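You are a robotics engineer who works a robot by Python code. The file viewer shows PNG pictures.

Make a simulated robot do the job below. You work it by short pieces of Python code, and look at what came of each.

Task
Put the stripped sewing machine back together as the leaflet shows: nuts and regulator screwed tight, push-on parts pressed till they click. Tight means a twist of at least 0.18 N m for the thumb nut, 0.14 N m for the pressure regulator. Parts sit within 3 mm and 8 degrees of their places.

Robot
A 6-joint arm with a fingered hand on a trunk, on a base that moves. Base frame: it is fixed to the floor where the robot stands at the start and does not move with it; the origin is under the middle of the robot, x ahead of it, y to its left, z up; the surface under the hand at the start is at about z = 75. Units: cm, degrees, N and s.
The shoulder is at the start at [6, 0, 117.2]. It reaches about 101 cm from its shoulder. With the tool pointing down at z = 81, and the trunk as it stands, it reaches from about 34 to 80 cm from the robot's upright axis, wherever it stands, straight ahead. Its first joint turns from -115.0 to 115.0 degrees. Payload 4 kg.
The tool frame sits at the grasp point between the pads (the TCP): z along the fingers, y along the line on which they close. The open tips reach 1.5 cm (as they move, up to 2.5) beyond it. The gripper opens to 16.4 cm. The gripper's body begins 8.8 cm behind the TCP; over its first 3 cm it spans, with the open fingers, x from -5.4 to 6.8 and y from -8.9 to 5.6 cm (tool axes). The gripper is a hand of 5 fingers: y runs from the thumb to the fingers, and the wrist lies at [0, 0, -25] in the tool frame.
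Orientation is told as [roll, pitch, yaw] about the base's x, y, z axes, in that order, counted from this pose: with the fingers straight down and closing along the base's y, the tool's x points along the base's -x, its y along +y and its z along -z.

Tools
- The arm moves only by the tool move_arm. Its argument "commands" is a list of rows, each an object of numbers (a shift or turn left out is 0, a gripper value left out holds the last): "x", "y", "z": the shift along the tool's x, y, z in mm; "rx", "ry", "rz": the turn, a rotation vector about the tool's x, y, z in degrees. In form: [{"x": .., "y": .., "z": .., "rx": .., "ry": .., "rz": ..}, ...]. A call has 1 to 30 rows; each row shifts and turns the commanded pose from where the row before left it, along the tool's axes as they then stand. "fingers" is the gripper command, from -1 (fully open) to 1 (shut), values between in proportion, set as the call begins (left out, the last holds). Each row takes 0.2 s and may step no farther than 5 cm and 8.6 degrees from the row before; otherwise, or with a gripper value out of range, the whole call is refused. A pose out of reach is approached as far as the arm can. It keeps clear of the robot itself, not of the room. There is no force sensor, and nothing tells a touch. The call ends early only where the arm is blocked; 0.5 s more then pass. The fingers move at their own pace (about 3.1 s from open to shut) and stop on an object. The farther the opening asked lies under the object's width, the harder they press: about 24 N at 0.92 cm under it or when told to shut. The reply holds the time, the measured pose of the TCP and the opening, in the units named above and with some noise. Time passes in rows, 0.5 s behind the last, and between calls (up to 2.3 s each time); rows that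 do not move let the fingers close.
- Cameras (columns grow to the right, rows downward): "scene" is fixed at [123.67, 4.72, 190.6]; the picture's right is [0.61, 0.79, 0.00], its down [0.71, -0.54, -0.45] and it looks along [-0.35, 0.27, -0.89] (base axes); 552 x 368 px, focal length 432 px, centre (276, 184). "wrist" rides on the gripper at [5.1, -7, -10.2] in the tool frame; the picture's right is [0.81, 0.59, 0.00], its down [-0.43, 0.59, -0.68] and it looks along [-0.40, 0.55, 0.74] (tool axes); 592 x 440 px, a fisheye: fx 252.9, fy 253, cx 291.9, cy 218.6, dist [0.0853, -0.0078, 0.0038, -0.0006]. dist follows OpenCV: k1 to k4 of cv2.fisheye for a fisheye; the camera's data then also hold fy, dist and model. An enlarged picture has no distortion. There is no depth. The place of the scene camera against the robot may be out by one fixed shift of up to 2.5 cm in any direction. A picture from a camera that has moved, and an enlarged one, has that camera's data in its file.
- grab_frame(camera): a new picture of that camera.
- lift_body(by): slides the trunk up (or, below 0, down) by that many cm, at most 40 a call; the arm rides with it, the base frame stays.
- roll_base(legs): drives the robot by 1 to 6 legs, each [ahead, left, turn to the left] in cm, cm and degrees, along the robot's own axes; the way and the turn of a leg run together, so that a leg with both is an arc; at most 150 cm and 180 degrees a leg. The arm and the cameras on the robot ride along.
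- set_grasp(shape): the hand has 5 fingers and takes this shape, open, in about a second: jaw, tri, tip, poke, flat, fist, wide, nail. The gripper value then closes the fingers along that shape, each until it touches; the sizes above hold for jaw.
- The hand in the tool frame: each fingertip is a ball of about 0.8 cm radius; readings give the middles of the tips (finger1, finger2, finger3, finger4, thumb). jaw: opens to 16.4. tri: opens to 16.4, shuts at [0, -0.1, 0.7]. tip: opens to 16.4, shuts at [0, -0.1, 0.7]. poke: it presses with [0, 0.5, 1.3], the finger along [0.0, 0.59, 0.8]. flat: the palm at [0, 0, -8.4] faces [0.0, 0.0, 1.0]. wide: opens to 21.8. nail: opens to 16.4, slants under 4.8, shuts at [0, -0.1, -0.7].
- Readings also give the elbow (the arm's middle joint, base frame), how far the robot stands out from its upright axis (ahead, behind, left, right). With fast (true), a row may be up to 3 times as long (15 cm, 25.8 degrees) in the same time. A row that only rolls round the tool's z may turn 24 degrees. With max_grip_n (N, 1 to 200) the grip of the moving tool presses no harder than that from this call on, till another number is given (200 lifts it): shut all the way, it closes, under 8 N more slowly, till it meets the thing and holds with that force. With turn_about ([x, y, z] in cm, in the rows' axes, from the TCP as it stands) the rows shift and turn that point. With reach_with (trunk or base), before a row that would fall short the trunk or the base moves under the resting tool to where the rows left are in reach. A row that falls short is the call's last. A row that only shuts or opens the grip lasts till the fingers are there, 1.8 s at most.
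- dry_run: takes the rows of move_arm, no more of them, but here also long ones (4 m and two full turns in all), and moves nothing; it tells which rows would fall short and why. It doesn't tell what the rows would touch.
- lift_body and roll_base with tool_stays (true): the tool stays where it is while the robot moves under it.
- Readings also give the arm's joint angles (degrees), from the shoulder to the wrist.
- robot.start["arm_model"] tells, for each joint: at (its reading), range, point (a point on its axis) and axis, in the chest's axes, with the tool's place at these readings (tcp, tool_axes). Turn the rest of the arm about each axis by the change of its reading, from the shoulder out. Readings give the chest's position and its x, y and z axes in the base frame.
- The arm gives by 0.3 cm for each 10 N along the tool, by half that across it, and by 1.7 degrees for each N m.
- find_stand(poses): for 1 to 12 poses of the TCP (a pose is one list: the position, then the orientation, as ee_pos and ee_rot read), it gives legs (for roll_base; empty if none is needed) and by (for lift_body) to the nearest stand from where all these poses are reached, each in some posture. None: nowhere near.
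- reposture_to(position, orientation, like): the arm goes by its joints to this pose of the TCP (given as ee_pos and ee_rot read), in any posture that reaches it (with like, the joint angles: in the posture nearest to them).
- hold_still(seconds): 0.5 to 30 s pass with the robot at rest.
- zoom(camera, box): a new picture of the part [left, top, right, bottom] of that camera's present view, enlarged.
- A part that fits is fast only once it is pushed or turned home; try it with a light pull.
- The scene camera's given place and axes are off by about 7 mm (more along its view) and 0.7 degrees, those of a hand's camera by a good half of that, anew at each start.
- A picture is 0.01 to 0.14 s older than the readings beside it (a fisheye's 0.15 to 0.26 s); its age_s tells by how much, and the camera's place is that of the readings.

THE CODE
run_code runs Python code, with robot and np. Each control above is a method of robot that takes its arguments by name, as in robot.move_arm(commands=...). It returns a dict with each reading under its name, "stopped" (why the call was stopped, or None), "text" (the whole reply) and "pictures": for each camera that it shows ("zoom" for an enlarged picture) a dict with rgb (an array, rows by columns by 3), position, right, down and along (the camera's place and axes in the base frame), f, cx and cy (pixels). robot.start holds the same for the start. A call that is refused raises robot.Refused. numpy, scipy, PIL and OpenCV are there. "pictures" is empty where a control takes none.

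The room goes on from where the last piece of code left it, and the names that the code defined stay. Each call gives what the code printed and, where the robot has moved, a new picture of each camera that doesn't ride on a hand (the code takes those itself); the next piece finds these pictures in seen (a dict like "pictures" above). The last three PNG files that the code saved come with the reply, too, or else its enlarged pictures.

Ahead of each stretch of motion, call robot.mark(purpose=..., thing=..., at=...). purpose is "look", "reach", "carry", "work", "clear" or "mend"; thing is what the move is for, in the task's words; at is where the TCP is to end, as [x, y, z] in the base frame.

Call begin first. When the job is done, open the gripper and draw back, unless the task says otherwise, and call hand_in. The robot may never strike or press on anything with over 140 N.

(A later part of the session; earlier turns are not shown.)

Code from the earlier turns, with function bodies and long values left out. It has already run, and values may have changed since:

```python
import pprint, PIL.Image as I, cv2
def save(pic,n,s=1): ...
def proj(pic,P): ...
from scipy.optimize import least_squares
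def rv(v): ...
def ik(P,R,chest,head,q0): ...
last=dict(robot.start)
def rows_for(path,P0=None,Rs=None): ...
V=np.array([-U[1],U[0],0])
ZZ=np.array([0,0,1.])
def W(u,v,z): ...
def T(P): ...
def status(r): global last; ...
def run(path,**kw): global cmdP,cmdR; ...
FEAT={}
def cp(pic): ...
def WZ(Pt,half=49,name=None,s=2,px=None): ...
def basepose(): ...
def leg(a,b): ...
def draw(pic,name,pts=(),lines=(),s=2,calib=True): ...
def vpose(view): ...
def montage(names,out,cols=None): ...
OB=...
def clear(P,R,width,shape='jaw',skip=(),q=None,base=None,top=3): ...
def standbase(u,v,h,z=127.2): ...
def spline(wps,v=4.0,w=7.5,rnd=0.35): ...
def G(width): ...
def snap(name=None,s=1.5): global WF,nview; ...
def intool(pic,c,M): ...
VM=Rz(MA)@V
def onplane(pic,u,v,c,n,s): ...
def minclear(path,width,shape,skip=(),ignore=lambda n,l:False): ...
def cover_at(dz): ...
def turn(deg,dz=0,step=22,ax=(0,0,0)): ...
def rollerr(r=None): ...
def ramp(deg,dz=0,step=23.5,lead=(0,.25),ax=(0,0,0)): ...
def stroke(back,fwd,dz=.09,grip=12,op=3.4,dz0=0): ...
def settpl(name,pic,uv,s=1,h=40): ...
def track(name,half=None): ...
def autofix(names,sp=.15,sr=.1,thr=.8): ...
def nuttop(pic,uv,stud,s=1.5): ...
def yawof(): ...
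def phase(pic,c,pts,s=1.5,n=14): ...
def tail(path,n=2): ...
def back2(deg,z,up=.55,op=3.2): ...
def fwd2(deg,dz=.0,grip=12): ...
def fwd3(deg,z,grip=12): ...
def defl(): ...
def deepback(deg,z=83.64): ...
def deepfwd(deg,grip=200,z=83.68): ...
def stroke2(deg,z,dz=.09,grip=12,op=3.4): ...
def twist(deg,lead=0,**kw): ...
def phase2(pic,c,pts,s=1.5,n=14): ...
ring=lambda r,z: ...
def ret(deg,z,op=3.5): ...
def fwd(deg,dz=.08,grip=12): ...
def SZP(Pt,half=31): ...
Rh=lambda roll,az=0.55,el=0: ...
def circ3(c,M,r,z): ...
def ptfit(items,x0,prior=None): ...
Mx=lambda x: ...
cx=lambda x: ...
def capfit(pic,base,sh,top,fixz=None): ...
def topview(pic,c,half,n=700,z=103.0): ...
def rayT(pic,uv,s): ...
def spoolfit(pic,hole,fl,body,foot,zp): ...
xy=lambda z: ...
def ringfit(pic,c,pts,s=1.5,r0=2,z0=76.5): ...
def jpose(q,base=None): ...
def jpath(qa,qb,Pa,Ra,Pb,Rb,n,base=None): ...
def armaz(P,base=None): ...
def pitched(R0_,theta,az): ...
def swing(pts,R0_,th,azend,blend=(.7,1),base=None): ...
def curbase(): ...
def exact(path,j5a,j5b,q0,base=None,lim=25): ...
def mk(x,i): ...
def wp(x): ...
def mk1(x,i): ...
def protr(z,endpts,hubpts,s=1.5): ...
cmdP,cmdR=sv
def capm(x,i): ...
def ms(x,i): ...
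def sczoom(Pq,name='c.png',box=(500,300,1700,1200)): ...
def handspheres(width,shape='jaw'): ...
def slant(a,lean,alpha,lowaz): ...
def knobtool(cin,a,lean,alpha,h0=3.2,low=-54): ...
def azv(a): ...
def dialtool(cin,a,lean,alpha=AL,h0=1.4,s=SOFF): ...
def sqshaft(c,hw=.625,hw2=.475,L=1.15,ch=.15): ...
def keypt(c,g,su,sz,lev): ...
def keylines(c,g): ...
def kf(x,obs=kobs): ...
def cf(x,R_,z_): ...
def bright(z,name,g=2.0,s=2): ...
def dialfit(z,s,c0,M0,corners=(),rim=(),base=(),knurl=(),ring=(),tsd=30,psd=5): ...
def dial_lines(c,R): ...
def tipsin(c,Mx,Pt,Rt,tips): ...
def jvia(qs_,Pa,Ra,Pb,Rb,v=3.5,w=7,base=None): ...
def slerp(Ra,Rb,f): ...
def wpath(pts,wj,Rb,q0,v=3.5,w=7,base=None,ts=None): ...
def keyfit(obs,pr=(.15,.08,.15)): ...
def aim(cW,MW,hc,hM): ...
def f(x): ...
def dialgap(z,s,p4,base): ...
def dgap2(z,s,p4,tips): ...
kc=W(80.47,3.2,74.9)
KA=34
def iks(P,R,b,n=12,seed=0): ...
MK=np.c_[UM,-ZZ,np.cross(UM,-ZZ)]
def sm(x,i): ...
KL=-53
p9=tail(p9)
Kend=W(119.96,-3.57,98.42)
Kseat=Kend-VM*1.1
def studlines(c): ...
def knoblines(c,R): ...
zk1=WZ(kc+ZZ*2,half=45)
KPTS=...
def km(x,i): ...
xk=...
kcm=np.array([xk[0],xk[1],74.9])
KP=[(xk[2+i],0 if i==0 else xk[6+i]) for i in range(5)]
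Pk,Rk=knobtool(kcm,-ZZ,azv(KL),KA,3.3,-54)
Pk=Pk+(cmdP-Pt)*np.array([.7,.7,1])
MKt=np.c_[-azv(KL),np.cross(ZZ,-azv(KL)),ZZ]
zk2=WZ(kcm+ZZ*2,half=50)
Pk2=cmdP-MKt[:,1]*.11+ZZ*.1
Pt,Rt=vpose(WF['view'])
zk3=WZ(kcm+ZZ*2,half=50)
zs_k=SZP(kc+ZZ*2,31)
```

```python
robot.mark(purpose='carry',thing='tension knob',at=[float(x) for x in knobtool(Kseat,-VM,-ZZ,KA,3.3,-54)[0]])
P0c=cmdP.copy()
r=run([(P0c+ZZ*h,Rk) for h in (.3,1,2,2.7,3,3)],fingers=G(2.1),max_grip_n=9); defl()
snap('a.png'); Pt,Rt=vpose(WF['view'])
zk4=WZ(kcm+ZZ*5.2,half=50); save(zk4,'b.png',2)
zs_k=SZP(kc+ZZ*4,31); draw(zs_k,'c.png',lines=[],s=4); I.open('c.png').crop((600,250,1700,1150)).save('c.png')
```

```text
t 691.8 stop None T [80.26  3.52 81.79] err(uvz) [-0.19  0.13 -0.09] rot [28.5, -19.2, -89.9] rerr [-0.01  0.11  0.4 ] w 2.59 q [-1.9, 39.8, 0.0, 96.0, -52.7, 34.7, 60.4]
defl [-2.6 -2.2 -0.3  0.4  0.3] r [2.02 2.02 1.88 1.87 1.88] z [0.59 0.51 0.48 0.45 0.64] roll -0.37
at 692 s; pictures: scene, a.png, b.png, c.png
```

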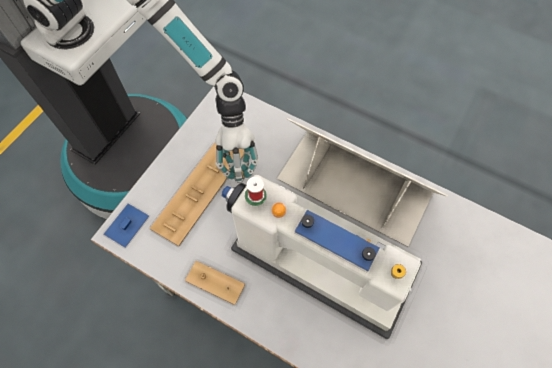

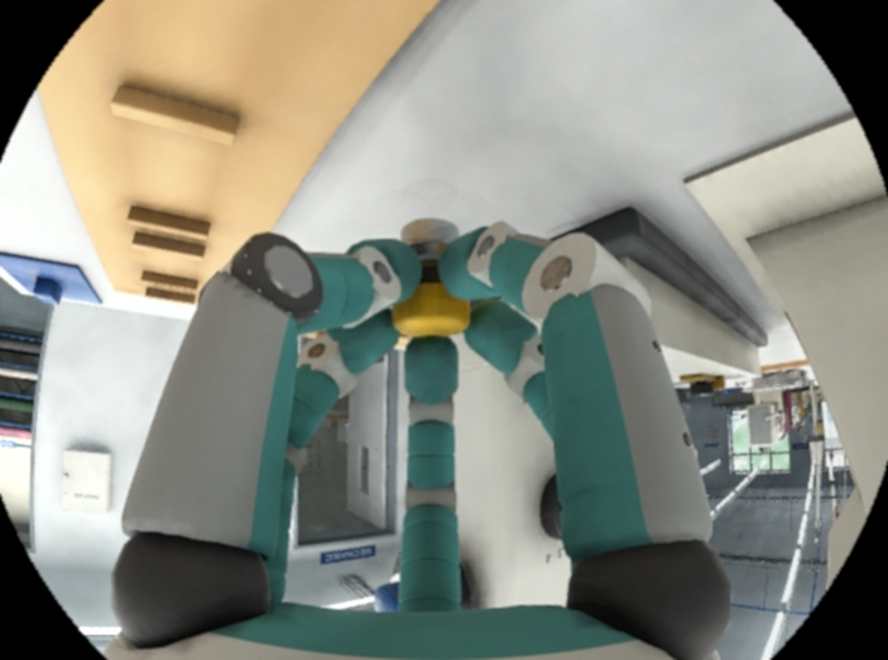

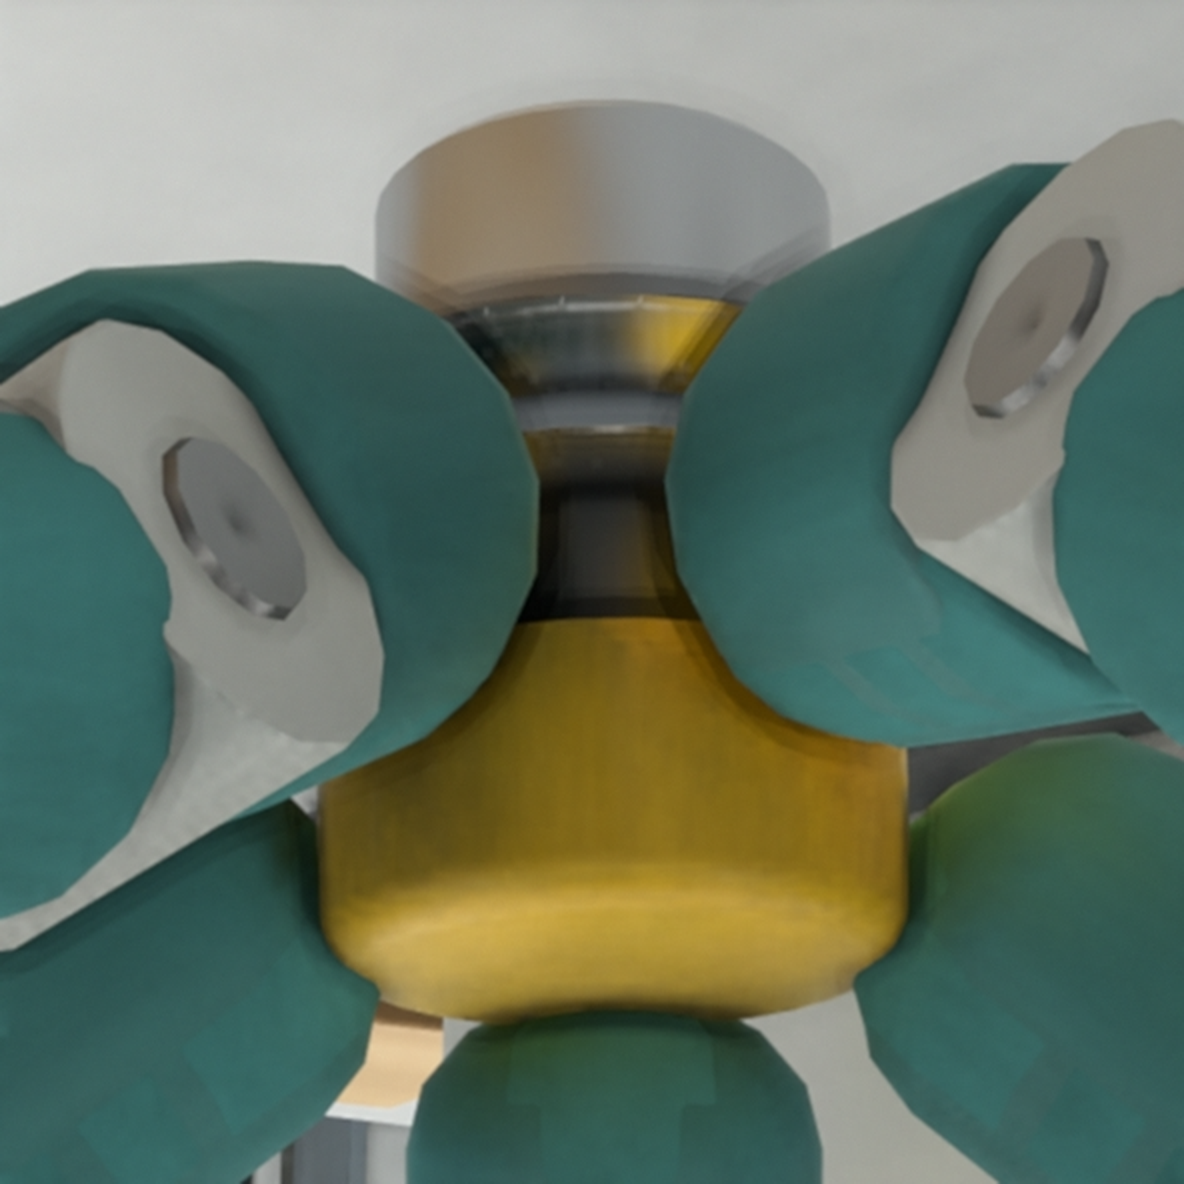

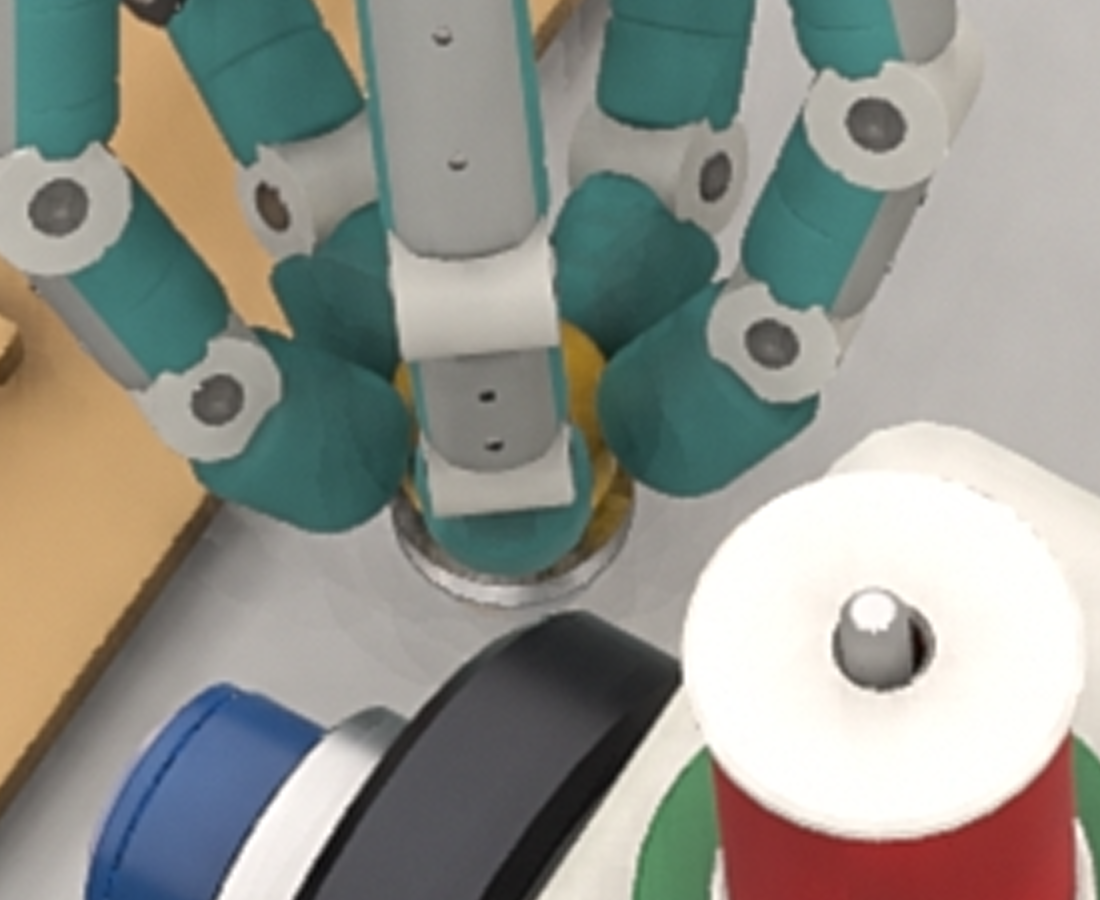

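```python
def knobfit(z,s,c0,M0,PTS,extra=(),tsd=6):
    def pose(x): return c0+M0@x[:3],M0@rv(np.array([x[3],x[4],0]))
    it=[(z,s,PTS[i],(lambda x,i=i:circ3(*pose(x),*KP[i]))) for i in range(5) if len(PTS[i])]
    it+=[(z_,s_,p_,(lambda x,i=i:circ3(*pose(x),*KP[i]))) for z_,s_,p_,i in extra]
    x=ptfit(it,np.zeros(5),prior=lambda x:np.r_[x[3:]/tsd*2,x[:3]/.5]); print(x); return pose(x)
c4,M4=knobfit(zk4,2,kcm+ZZ*3,MKt,[[(376,218),(392,178),(440,142),(510,113),(595,99),(680,108),(755,135),(810,175),(829,215)],[(485,309),(562,297),(640,297),(717,303)],[(530,429),(600,425),(670,427)],[(520,622),(610,617),(700,620)],[(321,910),(385,1001),(450,1017),(760,1017),(850,988),(907,900)]])
hcK,hMK=intool(zk4,c4,M4); print(hcK,'slant',np.degrees(np.arccos(-hMK[2,2])),np.degrees(np.arctan2(-hMK[1,2],-hMK[0,2])))
draw(zk4,'b.png',lines=knoblines(c4,M4),s=1.6)
draw(zs_k,'c.png',lines=knoblines(c4,M4),s=4); I.open('c.png').crop((600,250,1700,1150)).save('c.png')
def knobseat(hM):
    """seat frame: outward axis +v, the hand's low side up"""
    lowt=-(np.array([0,0,1.])-hM[2,2]*hM[:,2]); lowt/=np.linalg.norm(lowt)   # in tool axes, across the knob's axis
    A=np.c_[lowt,np.cross(hM[:,2],lowt),hM[:,2]]; B=np.c_[ZZ,np.cross(VM,ZZ),VM]; return B@A.T
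RK=knobseat(hMK); PK=Kseat-RK@hcK; print(T(PK),T(RK[:,2]))
for d in (0,1.1,1.5,2,2.5): print(d,clear(PK+VM*d,RK,2.6,'jaw',skip=('tstud','p_ten'),top=3))
print(last['stands out'])
```

```text
rms px 6.7 sd [0.01 0.   0.   0.06 0.07]
[-0.42 -0.01  0.07  1.26  1.5 ]
[ 0.82 -1.19  3.62] slant 32.49624350025205 -56.269677464951705
[119.95  -0.84  99.15] [ 0.01 -0.84 -0.54]
0 [(0.9, 'head', 'f5'), (1.7, 'arm', 'nail'), (2.2, 'leaf', 'palm')]
1.1 [(1.2, 'leaf', 'palm'), (1.8, 'head', 'f5'), (2.8, 'arm', 'nail')]
1.5 [(0.9, 'leaf', 'palm'), (2.1, 'head', 'f5'), (3.2, 'arm', 'nail')]
2 [(0.4, 'leaf', 'palm'), (2.6, 'head', 'f5'), (3.7, 'arm', 'nail')]
2.5 [(-0.1, 'leaf', 'palm'), (3.0, 'head', 'f5'), (4.2, 'arm', 'nail')]
[76.2, 33.7, 32.1, 31.9]
at 692 s; pictures: b.png, c.png
```

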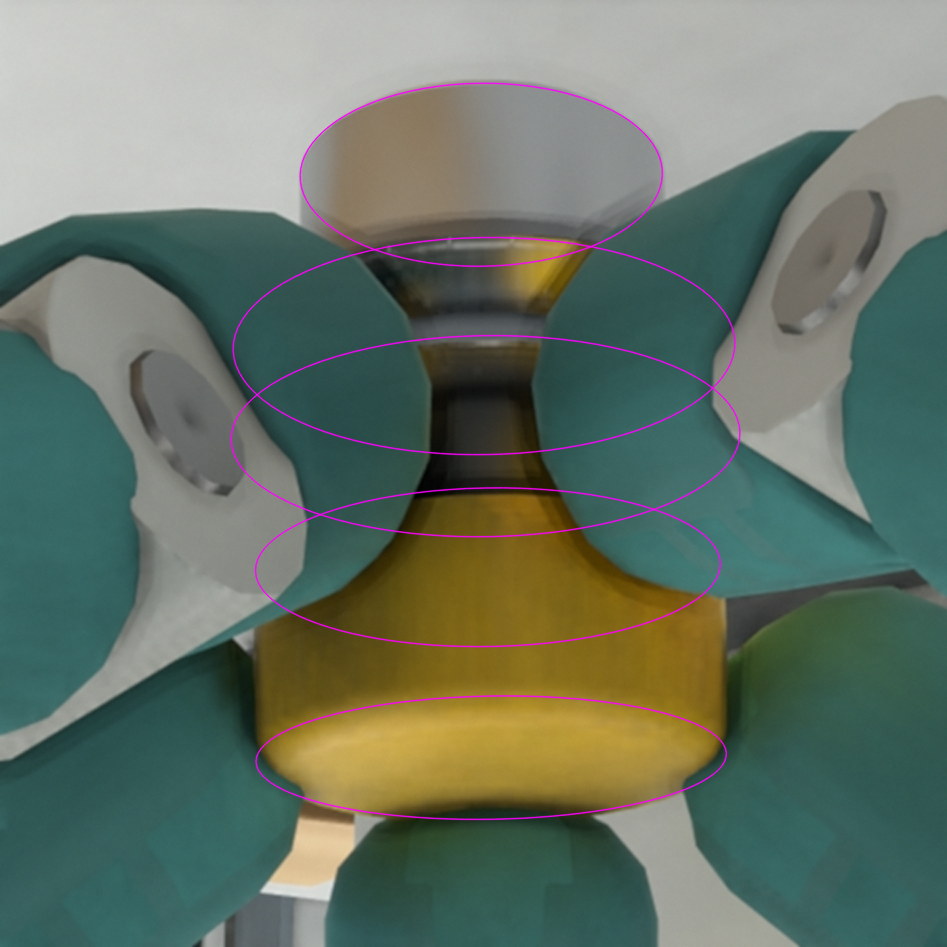

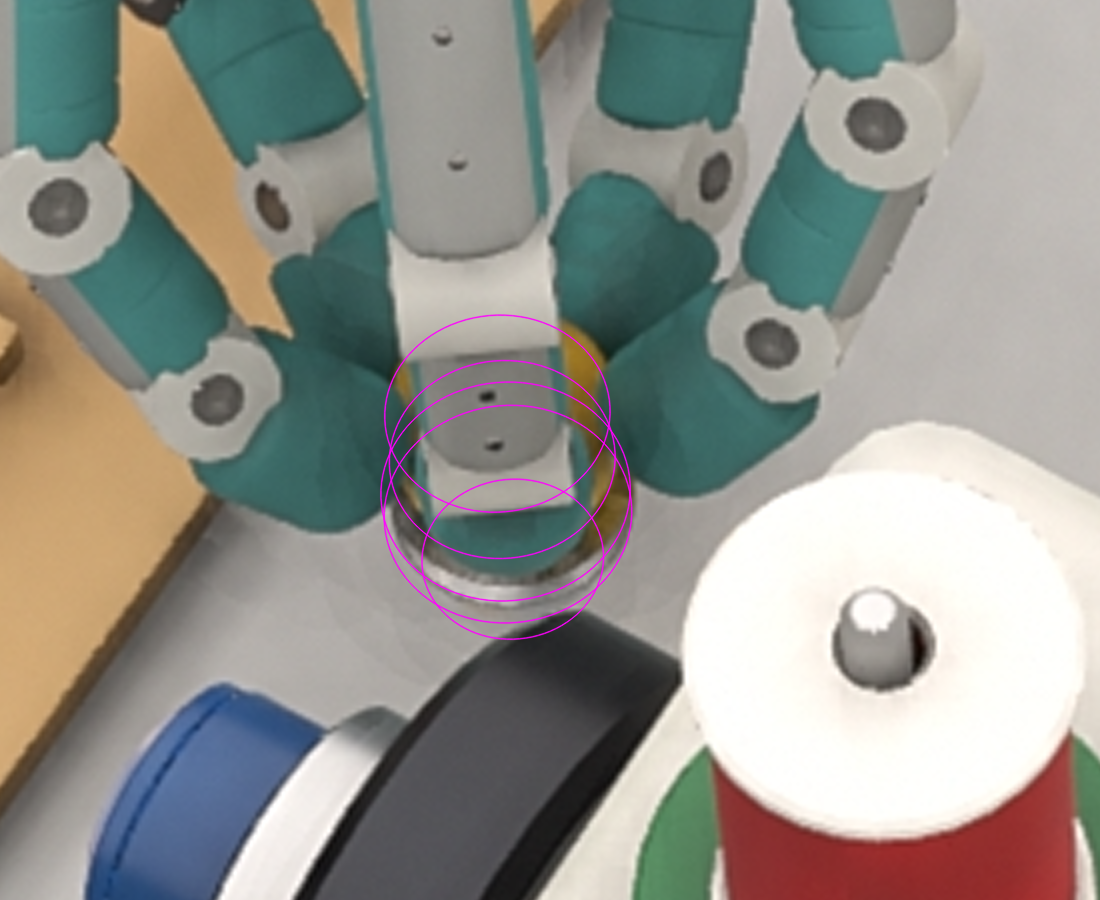

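```python
OB.pop('p_ten',None)
bL=standbase(84,55,-90,104.35); b=curbase()
qP,e=ik(PK+VM*1.8,RK,bL[0],bL[1],np.array([-51,17,0,116,-85,40,-98.])); print(np.round(qP),e)
qH,e=ik(PK+VM*2.5+ZZ*8,RK,bL[0],bL[1],qP); print(np.round(qH),e)
qA=np.array(last['joint angles'])
qC=np.array([-12,6,0,112,-85,38,-98.]); PC,RC=jpose(qC); print(T(PC),T(RC[:,2]),'after the drive',T(jpose(qC,bL)[0]))
p10,qs=wpath([(cmdP*.55+PC*.45)+ZZ*1,PC],[qA[4:]*.5+qC[4:]*.5,qC[4:]],RC,qA,v=4,w=13); p10=tail(p10)
for (P_,R_),q in zip(p10,qs): print(T(P_),np.round(q),clear(P_,R_,2.6,'jaw',q=q,base=b,top=2))
print(robot.dry_run(commands=rows_for(p10))['text'][:30],max(np.linalg.norm([r_['rx'],r_['ry'],r_['rz']]) for r_ in rows_for(p10)))
route=[basepose(),(15.4,32,0),(53.4,70,-90),(84,55,-90)]
def along(a,b_,n=8):
    l=leg(a,b_); out=[]
    for t in np.linspace(0,1,n):
        th_=np.radians(l[2]*t); Mx=np.eye(2) if abs(th_)<1e-6 else np.array([[np.sin(th_),-(1-np.cos(th_))],[1-np.cos(th_),np.sin(th_)]])/th_
        d=Mx@np.array(l[:2])*t; h=np.radians(a[2]); out.append((a[0]+d[0]*np.cos(h)-d[1]*np.sin(h),a[1]+d[0]*np.sin(h)+d[1]*np.cos(h),a[2]+l[2]*t))
    return out
for a,b_ in zip(route,route[1:]):
    for st in along(a,b_,4):
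        bb=standbase(*st,104.35); P_,R_=jpose(qC,bb); print(np.round(st),T(P_),clear(P_,R_,2.6,'jaw',q=qC,base=bb,top=1))
```

```text
[-53.  15.   0. 118. -87.  42. -93.] 3.201616830309951e-14
[ -54.    7.    0.  115.  -75.   44. -109.] 1.2647430883953312e-12
[ 79.04  10.35 113.13] [ 0.78 -0.46 -0.42] after the drive [ 81.66 -14.57 113.15]
[80.42  3.58 82.83] [ -2.  39.   0.  97. -54.  35.  55.] [(5.1, 'p_rack', 'f5'), (5.5, 'table', 'f1')]
[80.34  3.96 84.73] [ -3.  36.   0.  98. -56.  35.  45.] [(7.1, 'p_rack', 'f1'), (7.2, 'table', 'f1')]
[80.26  4.35 86.66] [ -4.  34.   0. 100. -58.  35.  35.] [(8.5, 'p_rack', 'f1'), (8.7, 'bed', 'f2')]
[80.18  4.75 88.61] [ -4.  32.   0. 101. -60.  35.  24.] [(9.1, 'leaf', 'palm'), (10.1, 'bed', 'f2')]
[80.1   5.16 90.58] [ -5.  29.   0. 103. -62.  36.  14.] [(8.4, 'leaf', 'f3'), (10.4, 'wheel', 'f4')]
[80.01  5.58 92.59] [ -6.  27.   0. 104. -64.  36.   4.] [(7.3, 'leaf', 'f3'), (10.4, 'wheel', 'f4')]
[79.92  6.01 94.62] [ -6.  24.   0. 105. -66.  36.  -7.] [(6.7, 'leaf', 'f3'), (10.9, 'wheel', 'f4')]
[79.83  6.46 96.68] [ -7.  22.   0. 107. -69.  36. -17.] [(6.7, 'leaf', 'f3'), (11.7, 'wheel', 'f4')]
[79.74  6.93 98.78] [ -8.  20.   0. 108. -71.  37. -28.] [(7.2, 'leaf', 'f3'), (12.4, 'wheel', 'f5')]
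[ 79.64   7.42 100.89] [ -8.  17.   0. 109. -73.  37. -39.] [(7.7, 'leaf', 'f3'), (13.0, 'wheel', 'nail')]
[ 79.53   7.92 103.04] [ -9.  15.   0. 109. -75.  37. -49.] [(8.3, 'leaf', 'f3'), (13.7, 'pillar', 'nail')]
[ 79.43   8.43 105.22] [-10.  13.   0. 110. -77.  37. -60.] [(9.2, 'leaf', 'f3'), (14.6, 'pillar', 'nail')]
[ 79.32   8.96 107.44] [-10.  11.   0. 111. -79.  37. -71.] [(10.2, 'leaf', 'f3'), (15.8, 'pillar', 'nail')]
[ 79.21   9.51 109.69] [-11.   9.   0. 111. -82.  38. -82.] [(11.4, 'leaf', 'f3'), (17.0, 'pillar', 'nail')]
[ 79.1   10.06 111.97] [-12.   7.   0. 112. -84.  38. -93.] [(12.8, 'leaf', 'f3'), (18.4, 'pillar', 'nail')]
[ 79.05  10.31 113.  ] [-12.   6.   0. 112. -85.  38. -98.] [(13.6, 'leaf', 'f3'), (19.0, 'pillar', 'nail')]
every row is in reach
fingerti 12.315749234987445
[ 9. 13. -0.] [ 78.91  10.28 113.15] [(13.8, 'leaf', 'f3')]
[11. 19. -0.] [ 80.94  16.74 113.15] [(12.4, 'leaf', 'nail')]
[13. 26. -0.] [ 82.96  23.2  113.15] [(13.9, 'leaf', 'nail')]
[15. 32.  0.] [ 84.97  29.66 113.15] [(17.4, 'leaf', 'f2')]
[15. 32.  0.] [ 84.97  29.66 113.15] [(17.4, 'leaf', 'f2')]
[ 20.  51. -30.] [ 79.57  14.18 113.15] [(12.7, 'leaf', 'f3')]
[ 34.  65. -60.] [ 67.16   3.48 113.15] [(21.3, 'leaf', 'f4')]
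[ 53.  70. -90.] [ 51.06   0.43 113.15] [(30.9, 'leaf', 'wrist')]
[ 53.  70. -90.] [ 51.06   0.43 113.15] [(30.9, 'leaf', 'wrist')]
[ 64.  65. -90.] [ 61.26  -4.57 113.15] [(22.7, 'wcap', 'f4')]
[ 74.  60. -90.] [ 71.46  -9.57 113.15] [(13.7, 'spool', 'palm')]
[ 84.  55. -90.] [ 81.66 -14.57 113.15] [(4.3, 'spool', 'palm')]
at 692 s; pictures: scene
```

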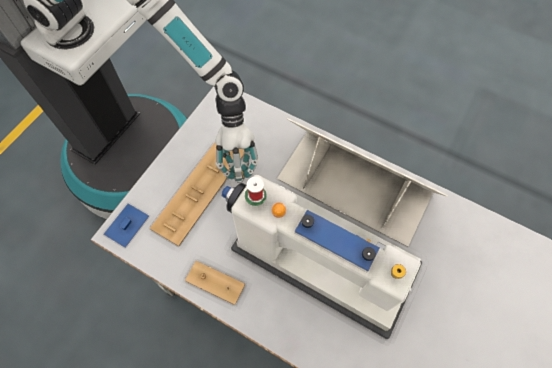

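```python
wj=np.array([-80,40,-102.])
x=least_squares(lambda x: jpose(np.r_[x[0],x[1],0,x[2],wj],bL)[0]-W(88,1,117),[-20,-5,120]).x; qC=np.r_[x[0],x[1],0,x[2],wj]; print(np.round(qC))
PC,RC=jpose(qC); print(T(PC))
p10,qs=wpath([(cmdP*.55+PC*.45)+ZZ*1.5,PC],[qA[4:]*.52+qC[4:]*.48,qC[4:]],RC,qA,v=4.2,w=13); p10=tail(p10)
mc=minclear(p10,2.6,'jaw'); print(len(p10),mc,np.round(qs.min(0)),np.round(qs.max(0)))
d=robot.dry_run(commands=rows_for(p10))['text']; print(d[:30])
worst=99
for a,b_ in zip(route,route[1:]):
    for st in along(a,b_,5):
        bb=standbase(*st,104.35); P_,R_=jpose(qC,bb); c_=clear(P_,R_,2.6,'jaw',q=qC,base=bb,top=1); worst=min(worst,c_[0][0]); print(np.round(st),np.round(T(P_)),c_,end=';')
assert d.startswith('every row') and mc[0]>4 and worst>6
r=run(p10,fast=True); defl(); snap('a.png')
```

```text
[ -24.  -23.    0.  135.  -80.   40. -102.]
[ 63.48  16.72 116.98]
18 (5.3, 'p_rack', 'f5') [ -24.  -23.    0.   98.  -80.   35. -102.] [ -2.  38.   0. 135. -54.  40.  55.]
would fall short: row 15, 16, 
[ 9. 13. -0.] [ 63.  17. 117.] [(28.4, 'leaf', 'nail')];[11. 18. -0.] [ 65.  22. 117.] [(28.0, 'leaf', 'nail')];[12. 22. -0.] [ 66.  26. 117.] [(28.3, 'leaf', 'nail')];[14. 27. -0.] [ 68.  31. 117.] [(29.4, 'leaf', 'nail')];[15. 32.  0.] [ 69.  36. 117.] [(31.2, 'leaf', 'nail')];[15. 32.  0.] [ 69.  36. 117.] [(31.2, 'leaf', 'nail')];[ 18.  47. -22.] [ 70.  30. 117.] [(27.5, 'leaf', 'nail')];[ 27.  59. -45.] [ 68.  24. 117.] [(26.0, 'leaf', 'f4')];[ 39.  67. -68.] [ 63.  19. 117.] [(27.0, 'leaf', 'f4')];[ 53.  70. -90.] [ 57.  16. 117.] [(29.9, 'leaf', 'f4')];[ 53.  70. -90.] [ 57.  16. 117.] [(29.9, 'leaf', 'f4')];[ 61.  66. -90.] [ 65.  12. 117.] [(23.4, 'leaf', 'f3')];[ 69.  62. -90.] [ 73.   9. 117.] [(17.1, 'leaf', 'f3')];[ 76.  59. -90.] [ 80.   5. 117.]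 [(13.3, 'leaf', 'f3')];[ 84.  55. -90.] [ 88.   1. 117.] [(9.2, 'spool', 'f4')];Traceback (most recent call last):
  File "code408", line 11, in <module>
    assert d.startswith('every row') and mc[0]>4 and worst>6
           ^^^^^^^^^^^^^^^^^^^^^^^^^^^^^^^^^^^^^^^^^^^^^^^^^
AssertionError
at 692 s; pictures: scene
```

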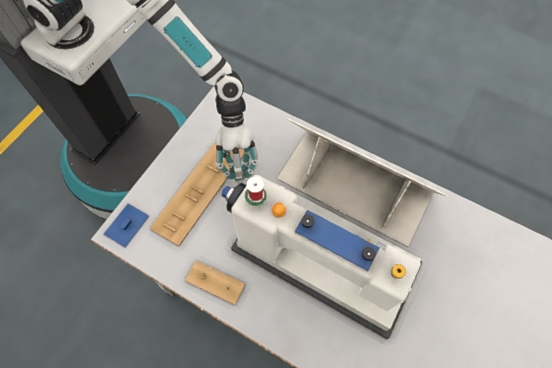

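```python
x=least_squares(lambda x: jpose(np.r_[x[0],x[1],0,x[2],wj],bL)[0]-W(95,-3,117),[-20,-5,120]).x; qC=np.r_[x[0],x[1],0,x[2],wj]; print(np.round(qC))
PC,RC=jpose(qC); print(T(PC))
p10,qs=wpath([(cmdP*.55+PC*.45)+ZZ*1.5-V*2,PC],[qA[4:]*.52+qC[4:]*.48,qC[4:]],RC,qA,v=4.2,w=13); p10=tail(p10)
mc=minclear(p10,2.6,'jaw'); print(len(p10),mc,np.round(qs.min(0)),np.round(qs.max(0)))
d=robot.dry_run(commands=rows_for(p10))['text']; print(d[:30])
worst=99
for a,b_ in zip(route,route[1:]):
    for st in along(a,b_,5):
        bb=standbase(*st,104.35); P_,R_=jpose(qC,bb); c_=clear(P_,R_,2.6,'jaw',q=qC,base=bb,top=1); worst=min(worst,c_[0][0]); print(np.round(T(P_)),c_,end=';')
if d.startswith('every row') and mc[0]>4 and worst>5:
    r=run(p10,fast=True); defl(); snap('a.png')
```

```text
[ -29.  -13.    0.  127.  -80.   40. -102.]
[ 67.49  23.71 116.98]
18 (5.3, 'p_rack', 'f5') [ -29.  -13.    0.   97.  -80.   35. -102.] [ -2.  38.   0. 127. -54.  40.  55.]
every row is in reach
fingerti
[ 67.  24. 117.] [(26.6, 'leaf', 'nail')];[ 69.  28. 117.] [(27.3, 'leaf', 'nail')];[ 70.  33. 117.] [(28.8, 'leaf', 'nail')];[ 72.  38. 117.] [(31.1, 'leaf', 'f2')];[ 73.  43. 117.] [(33.9, 'leaf', 'f2')];[ 73.  43. 117.] [(33.9, 'leaf', 'f2')];[ 76.  35. 117.] [(26.7, 'leaf', 'nail')];[ 75.  26. 117.] [(21.8, 'leaf', 'nail')];[ 71.  18. 117.] [(21.1, 'leaf', 'f4')];[ 64.  12. 117.] [(24.3, 'leaf', 'f4')];[ 64.  12. 117.] [(24.3, 'leaf', 'f4')];[ 72.   8. 117.] [(18.0, 'leaf', 'f3')];[ 80.   5. 117.] [(13.8, 'leaf', 'f3')];[ 87.   1. 117.] [(9.4, 'spool', 'f4')];[ 95.  -3. 117.] [(5.2, 'spool', 'nail')];t 696.1 stop None T [ 67.36  23.88 116.89] err(uvz) [-0.13  0.17 -0.09] rot [-64.5, 18.7, 105.6] rerr [-0.22  0.03 -0.06] w 2.59 q [-29.2, -13.5, 0.0, 126.7, -79.9, 39.7, -102.3]
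defl [-1.  -0.3  3.8  0.4  0.3] r [1.9  1.82 1.8  1.87 1.78] z [0.66 0.52 0.48 0.45 0.45] roll -0.17
at 696 s; pictures: scene, a.png
```

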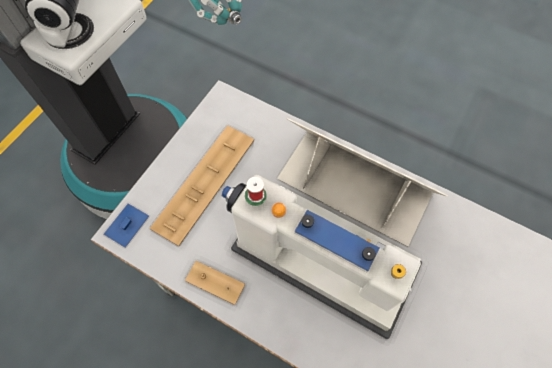

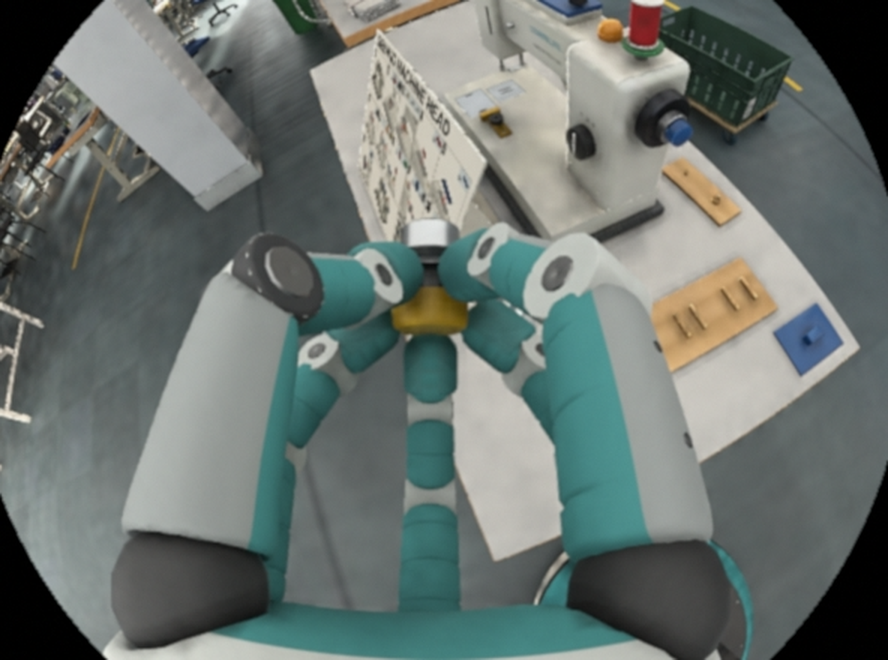

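```python
for uv in [(207,209),(262,176),(195,195),(247,163)]:
    print(uv,T(onplane(WF,uv[0],uv[1],W(0,0,0),ZZ,1.5)))
for uv in [(311,70),(467,2)]: print('table',T(onplane(WF,uv[0],uv[1],W(0,0,74.9),ZZ,1.5)))
Pt,Rt=vpose(WF['view']); c0,M0=Pt+Rt@hcK,Rt@hMK
zk5=WZ(c0+M0[:,2]*2,half=50); save(zk5,'b.png',2)
zs_k=SZP(c0,31); draw(zs_k,'c.png',lines=knoblines(c0,M0)[:2],s=3)
zfl=WZ(None,px=np.array([200,90]),half=90); save(zfl,'a.png',1.8)
```

```text
(207, 209) [272.84 141.28   0.  ]
(262, 176) [270.84  97.03   0.  ]
(195, 195) [297.75 153.36   0.  ]
(247, 163) [295.16 107.66   0.  ]
table [192.98  32.57  74.9 ]
table [193.1  -24.18  74.9 ]
at 696 s; pictures: b.png, c.png, a.png
```

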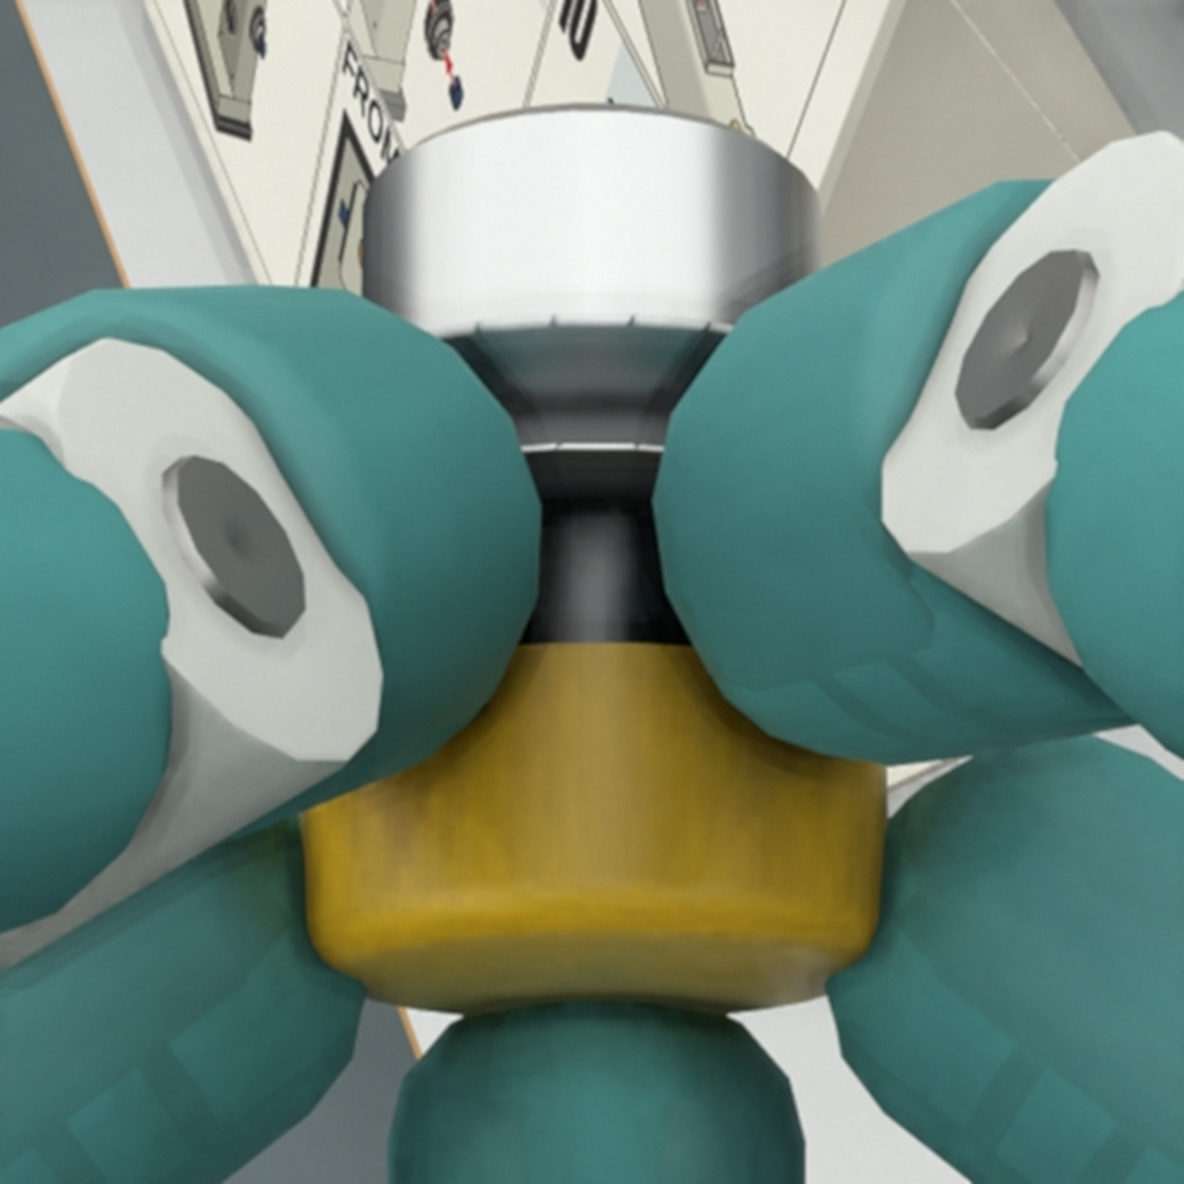

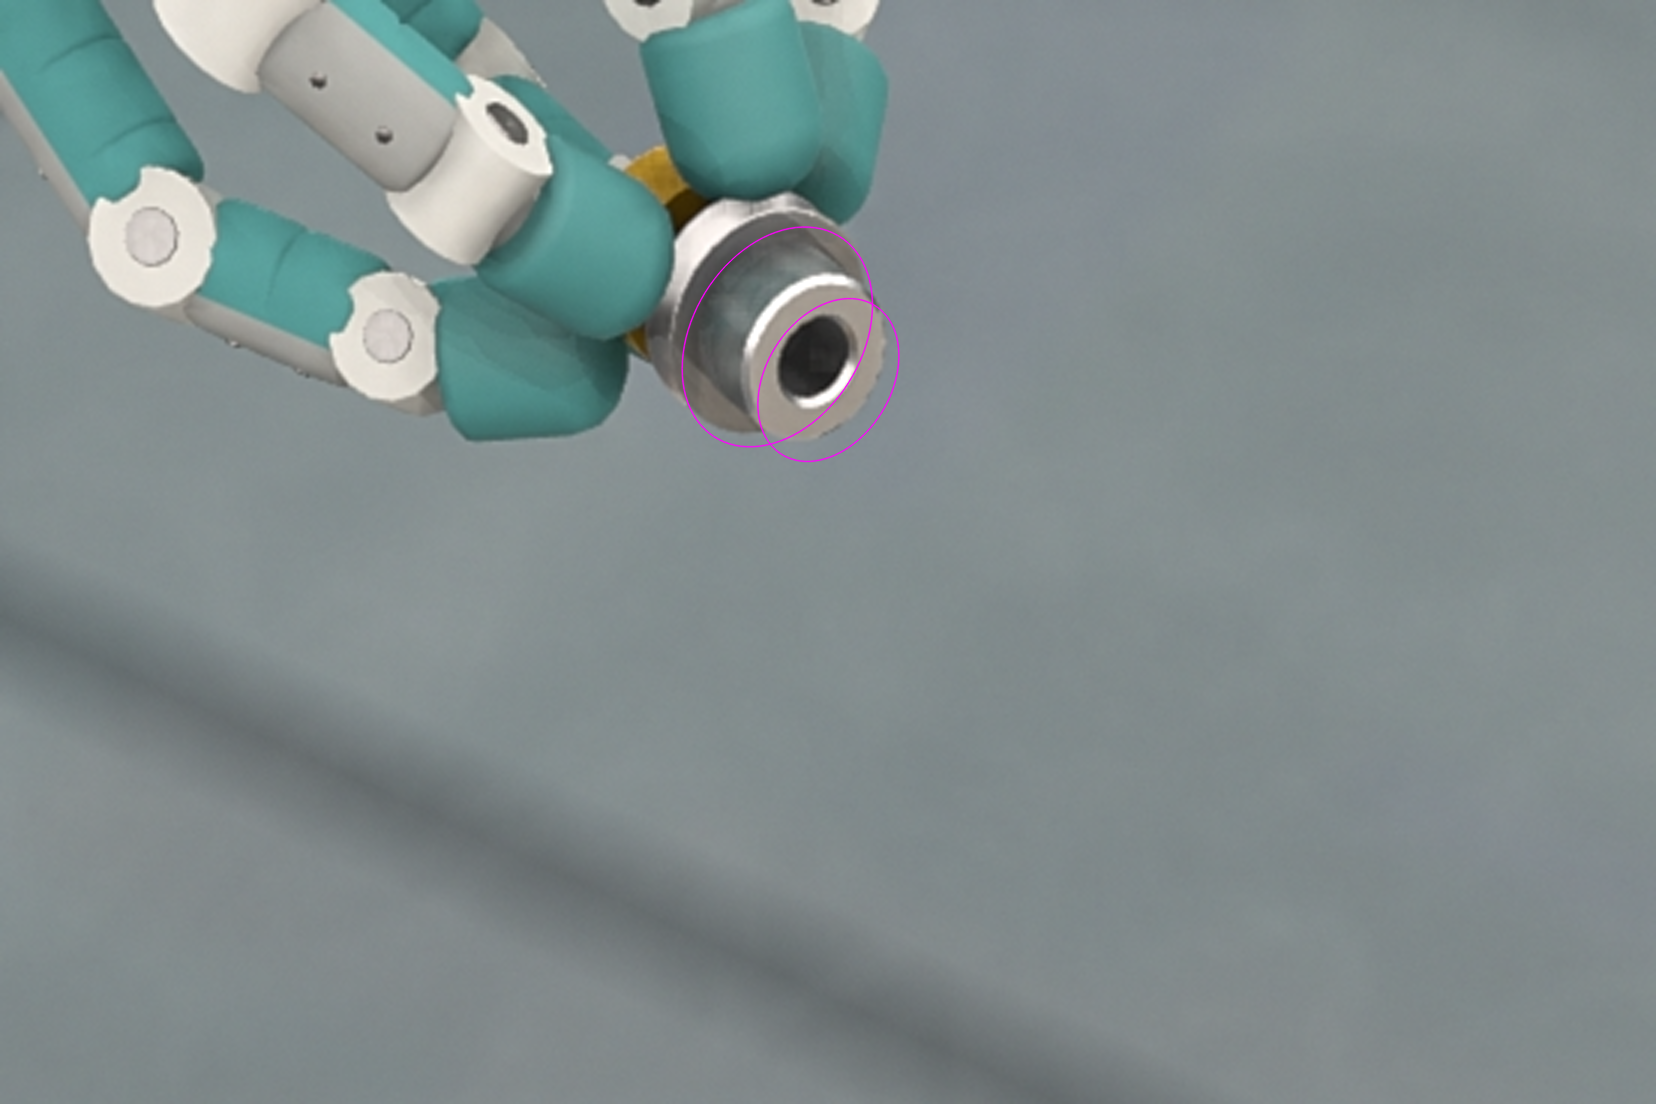

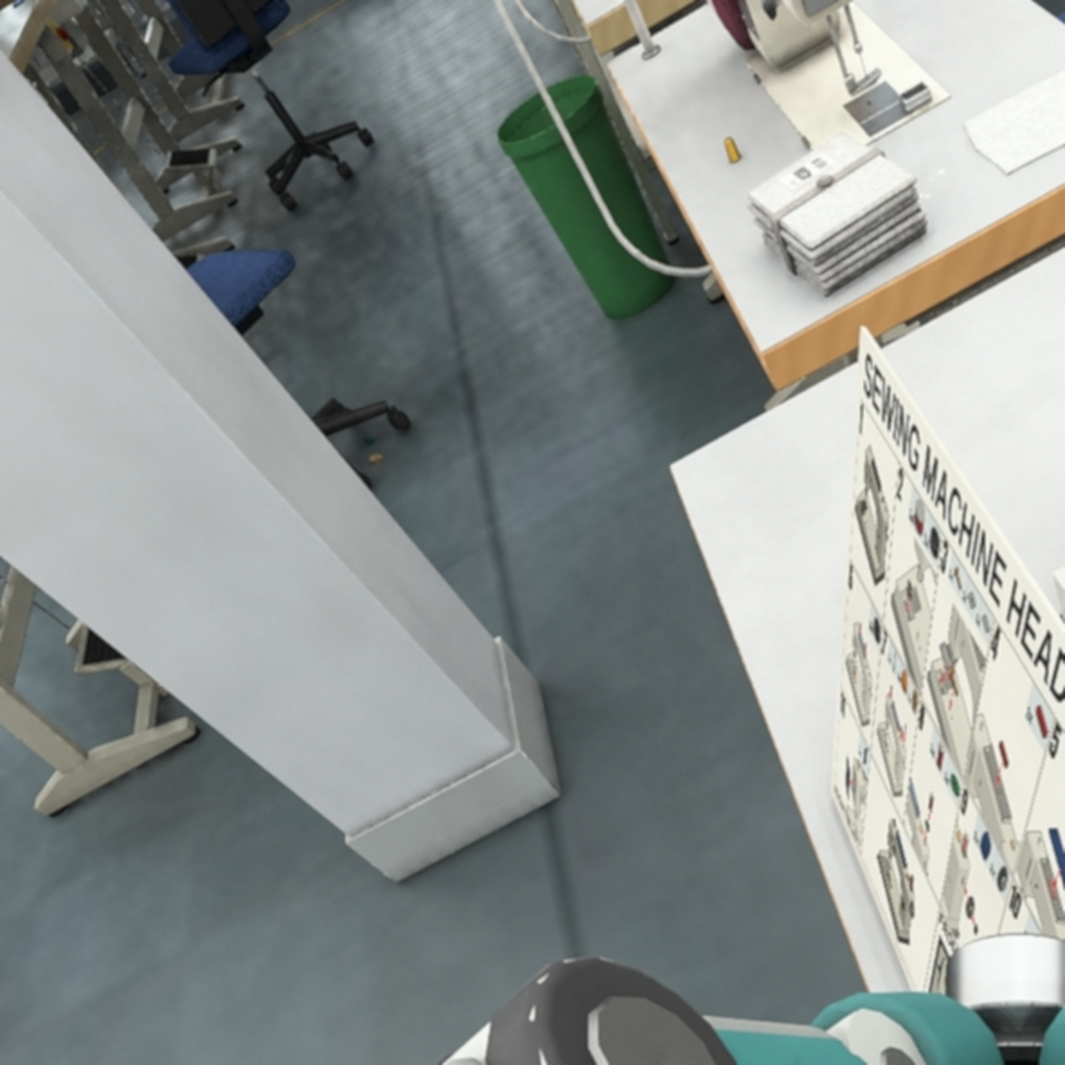

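```python
c5,M5=knobfit(zk5,2,c0,M0,[[(364,222),(385,170),(440,133),(510,112),(595,103),(680,112),(750,135),(800,172),(821,215)],[(477,324),(556,316),(634,316),(711,324)],[(556,443),(640,443)],[(520,645),(600,642),(690,645)],[(307,900),(370,998),(460,1013),(730,1014),(825,995),(882,900)]])
h1,hM1=intool(zk5,c5,M5); print(h1,'slant',np.degrees(np.arccos(-hM1[2,2])),np.degrees(np.arctan2(-hM1[1,2],-hM1[0,2])))
print(np.round(tipsin(c5,M5,Pt,Rt,last['fingertips']),2))
draw(zk5,'b.png',lines=knoblines(c5,M5),s=1.6)
draw(zs_k,'c.png',lines=knoblines(c5,M5)[:2],s=3); I.open('c.png').crop((400,0,1100,600)).resize((1050,900)).save('c.png')
```

```text
rms px 10.43 sd [0.01 0.   0.   0.07 0.07]
[ 0.05 -0.03 -0.   -0.78 -2.9 ]
[ 0.86 -1.21  3.6 ] slant 35.37497576515104 -54.7233002440011
[[ 1.77 -1.08  2.36]
 [ 0.13 -1.72  3.7 ]
 [-0.87  0.13  4.44]
 [ 0.14  1.79  3.74]
 [ 1.79  1.06  2.58]]
at 696 s; pictures: b.png, c.png
```

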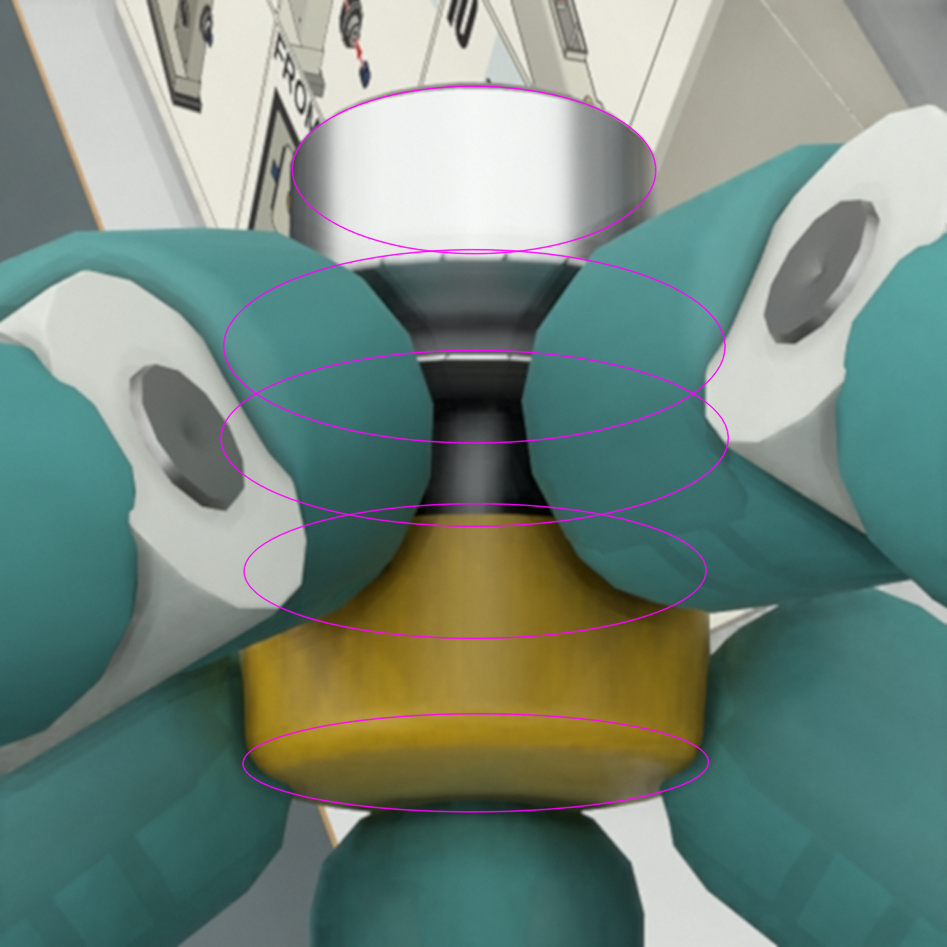

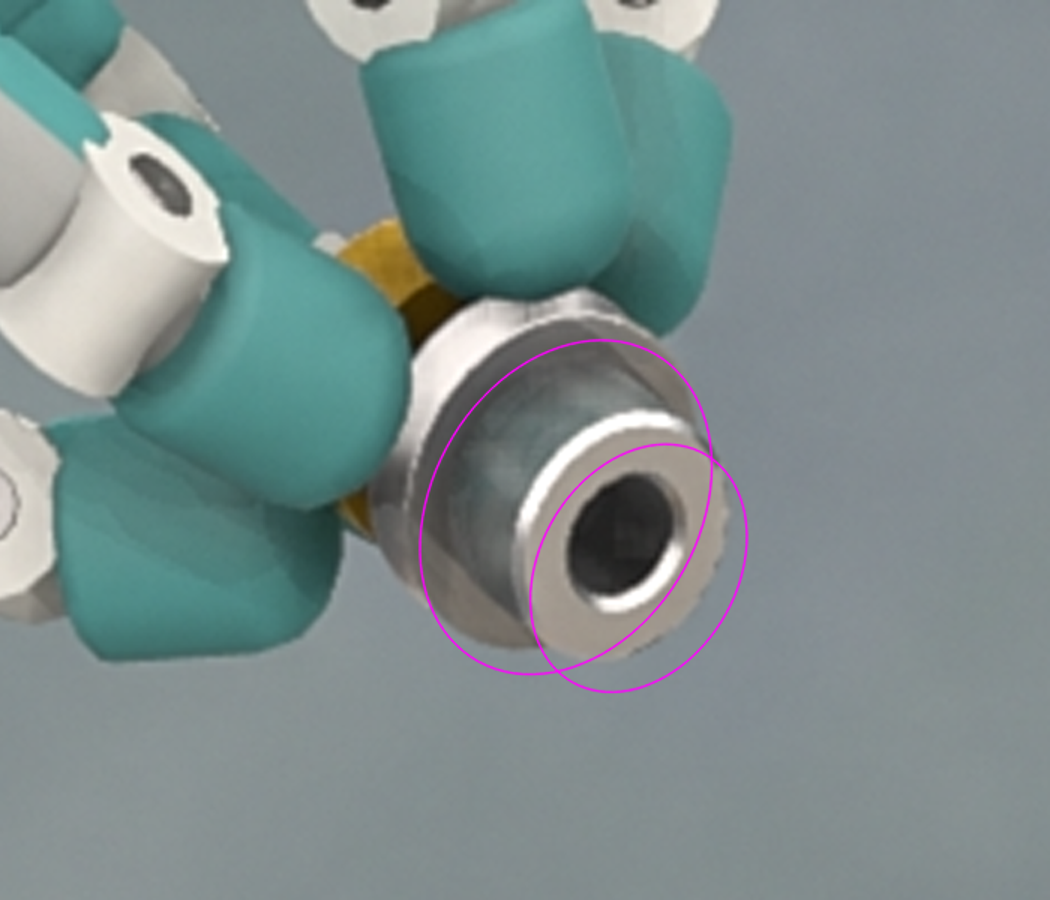

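```python
px5=proj(cp(WF),c0+M0[:,2]*2)
r=robot.hold_still(seconds=1.5); status(r); defl(); snap()
zk6_=WZ(None,px=px5,half=50)
save(zk5,'t0.png',1.2); save(zk6_,'t1.png',1.2); montage(['t0.png','t1.png'],'b.png',2)
g=lambda z: cv2.GaussianBlur(z['rgb'].astype(np.float32).mean(2),(0,0),1)
for nm,z in (('before',zk5),('after',zk6_)):
    col=g(z)[:,292:304].mean(1); d_=np.abs(np.gradient(col)); print(nm,[ (int(a+d_[a:b_].argmax())) for a,b_ in ((40,70),(150,175),(215,232),(310,335),(490,515))])
```

```text
t 697.6 stop None T [ 67.37  23.87 116.88] err(uvz) [-0.13  0.15 -0.1 ] rot [-64.6, 18.4, 105.7] rerr [0.09 0.02 0.07] w 2.57 q [-29.2, -13.5, 0.0, 126.7, -79.9, 39.7, -102.2]
defl [-1.  -0.3  3.8  0.4  0.3] r [1.9  1.82 1.8  1.87 1.78] z [0.66 0.52 0.48 0.45 0.45] roll 0.06
before [55, 162, 225, 321, 496]
after [55, 162, 225, 321, 495]
at 698 s; pictures: scene, b.png
```

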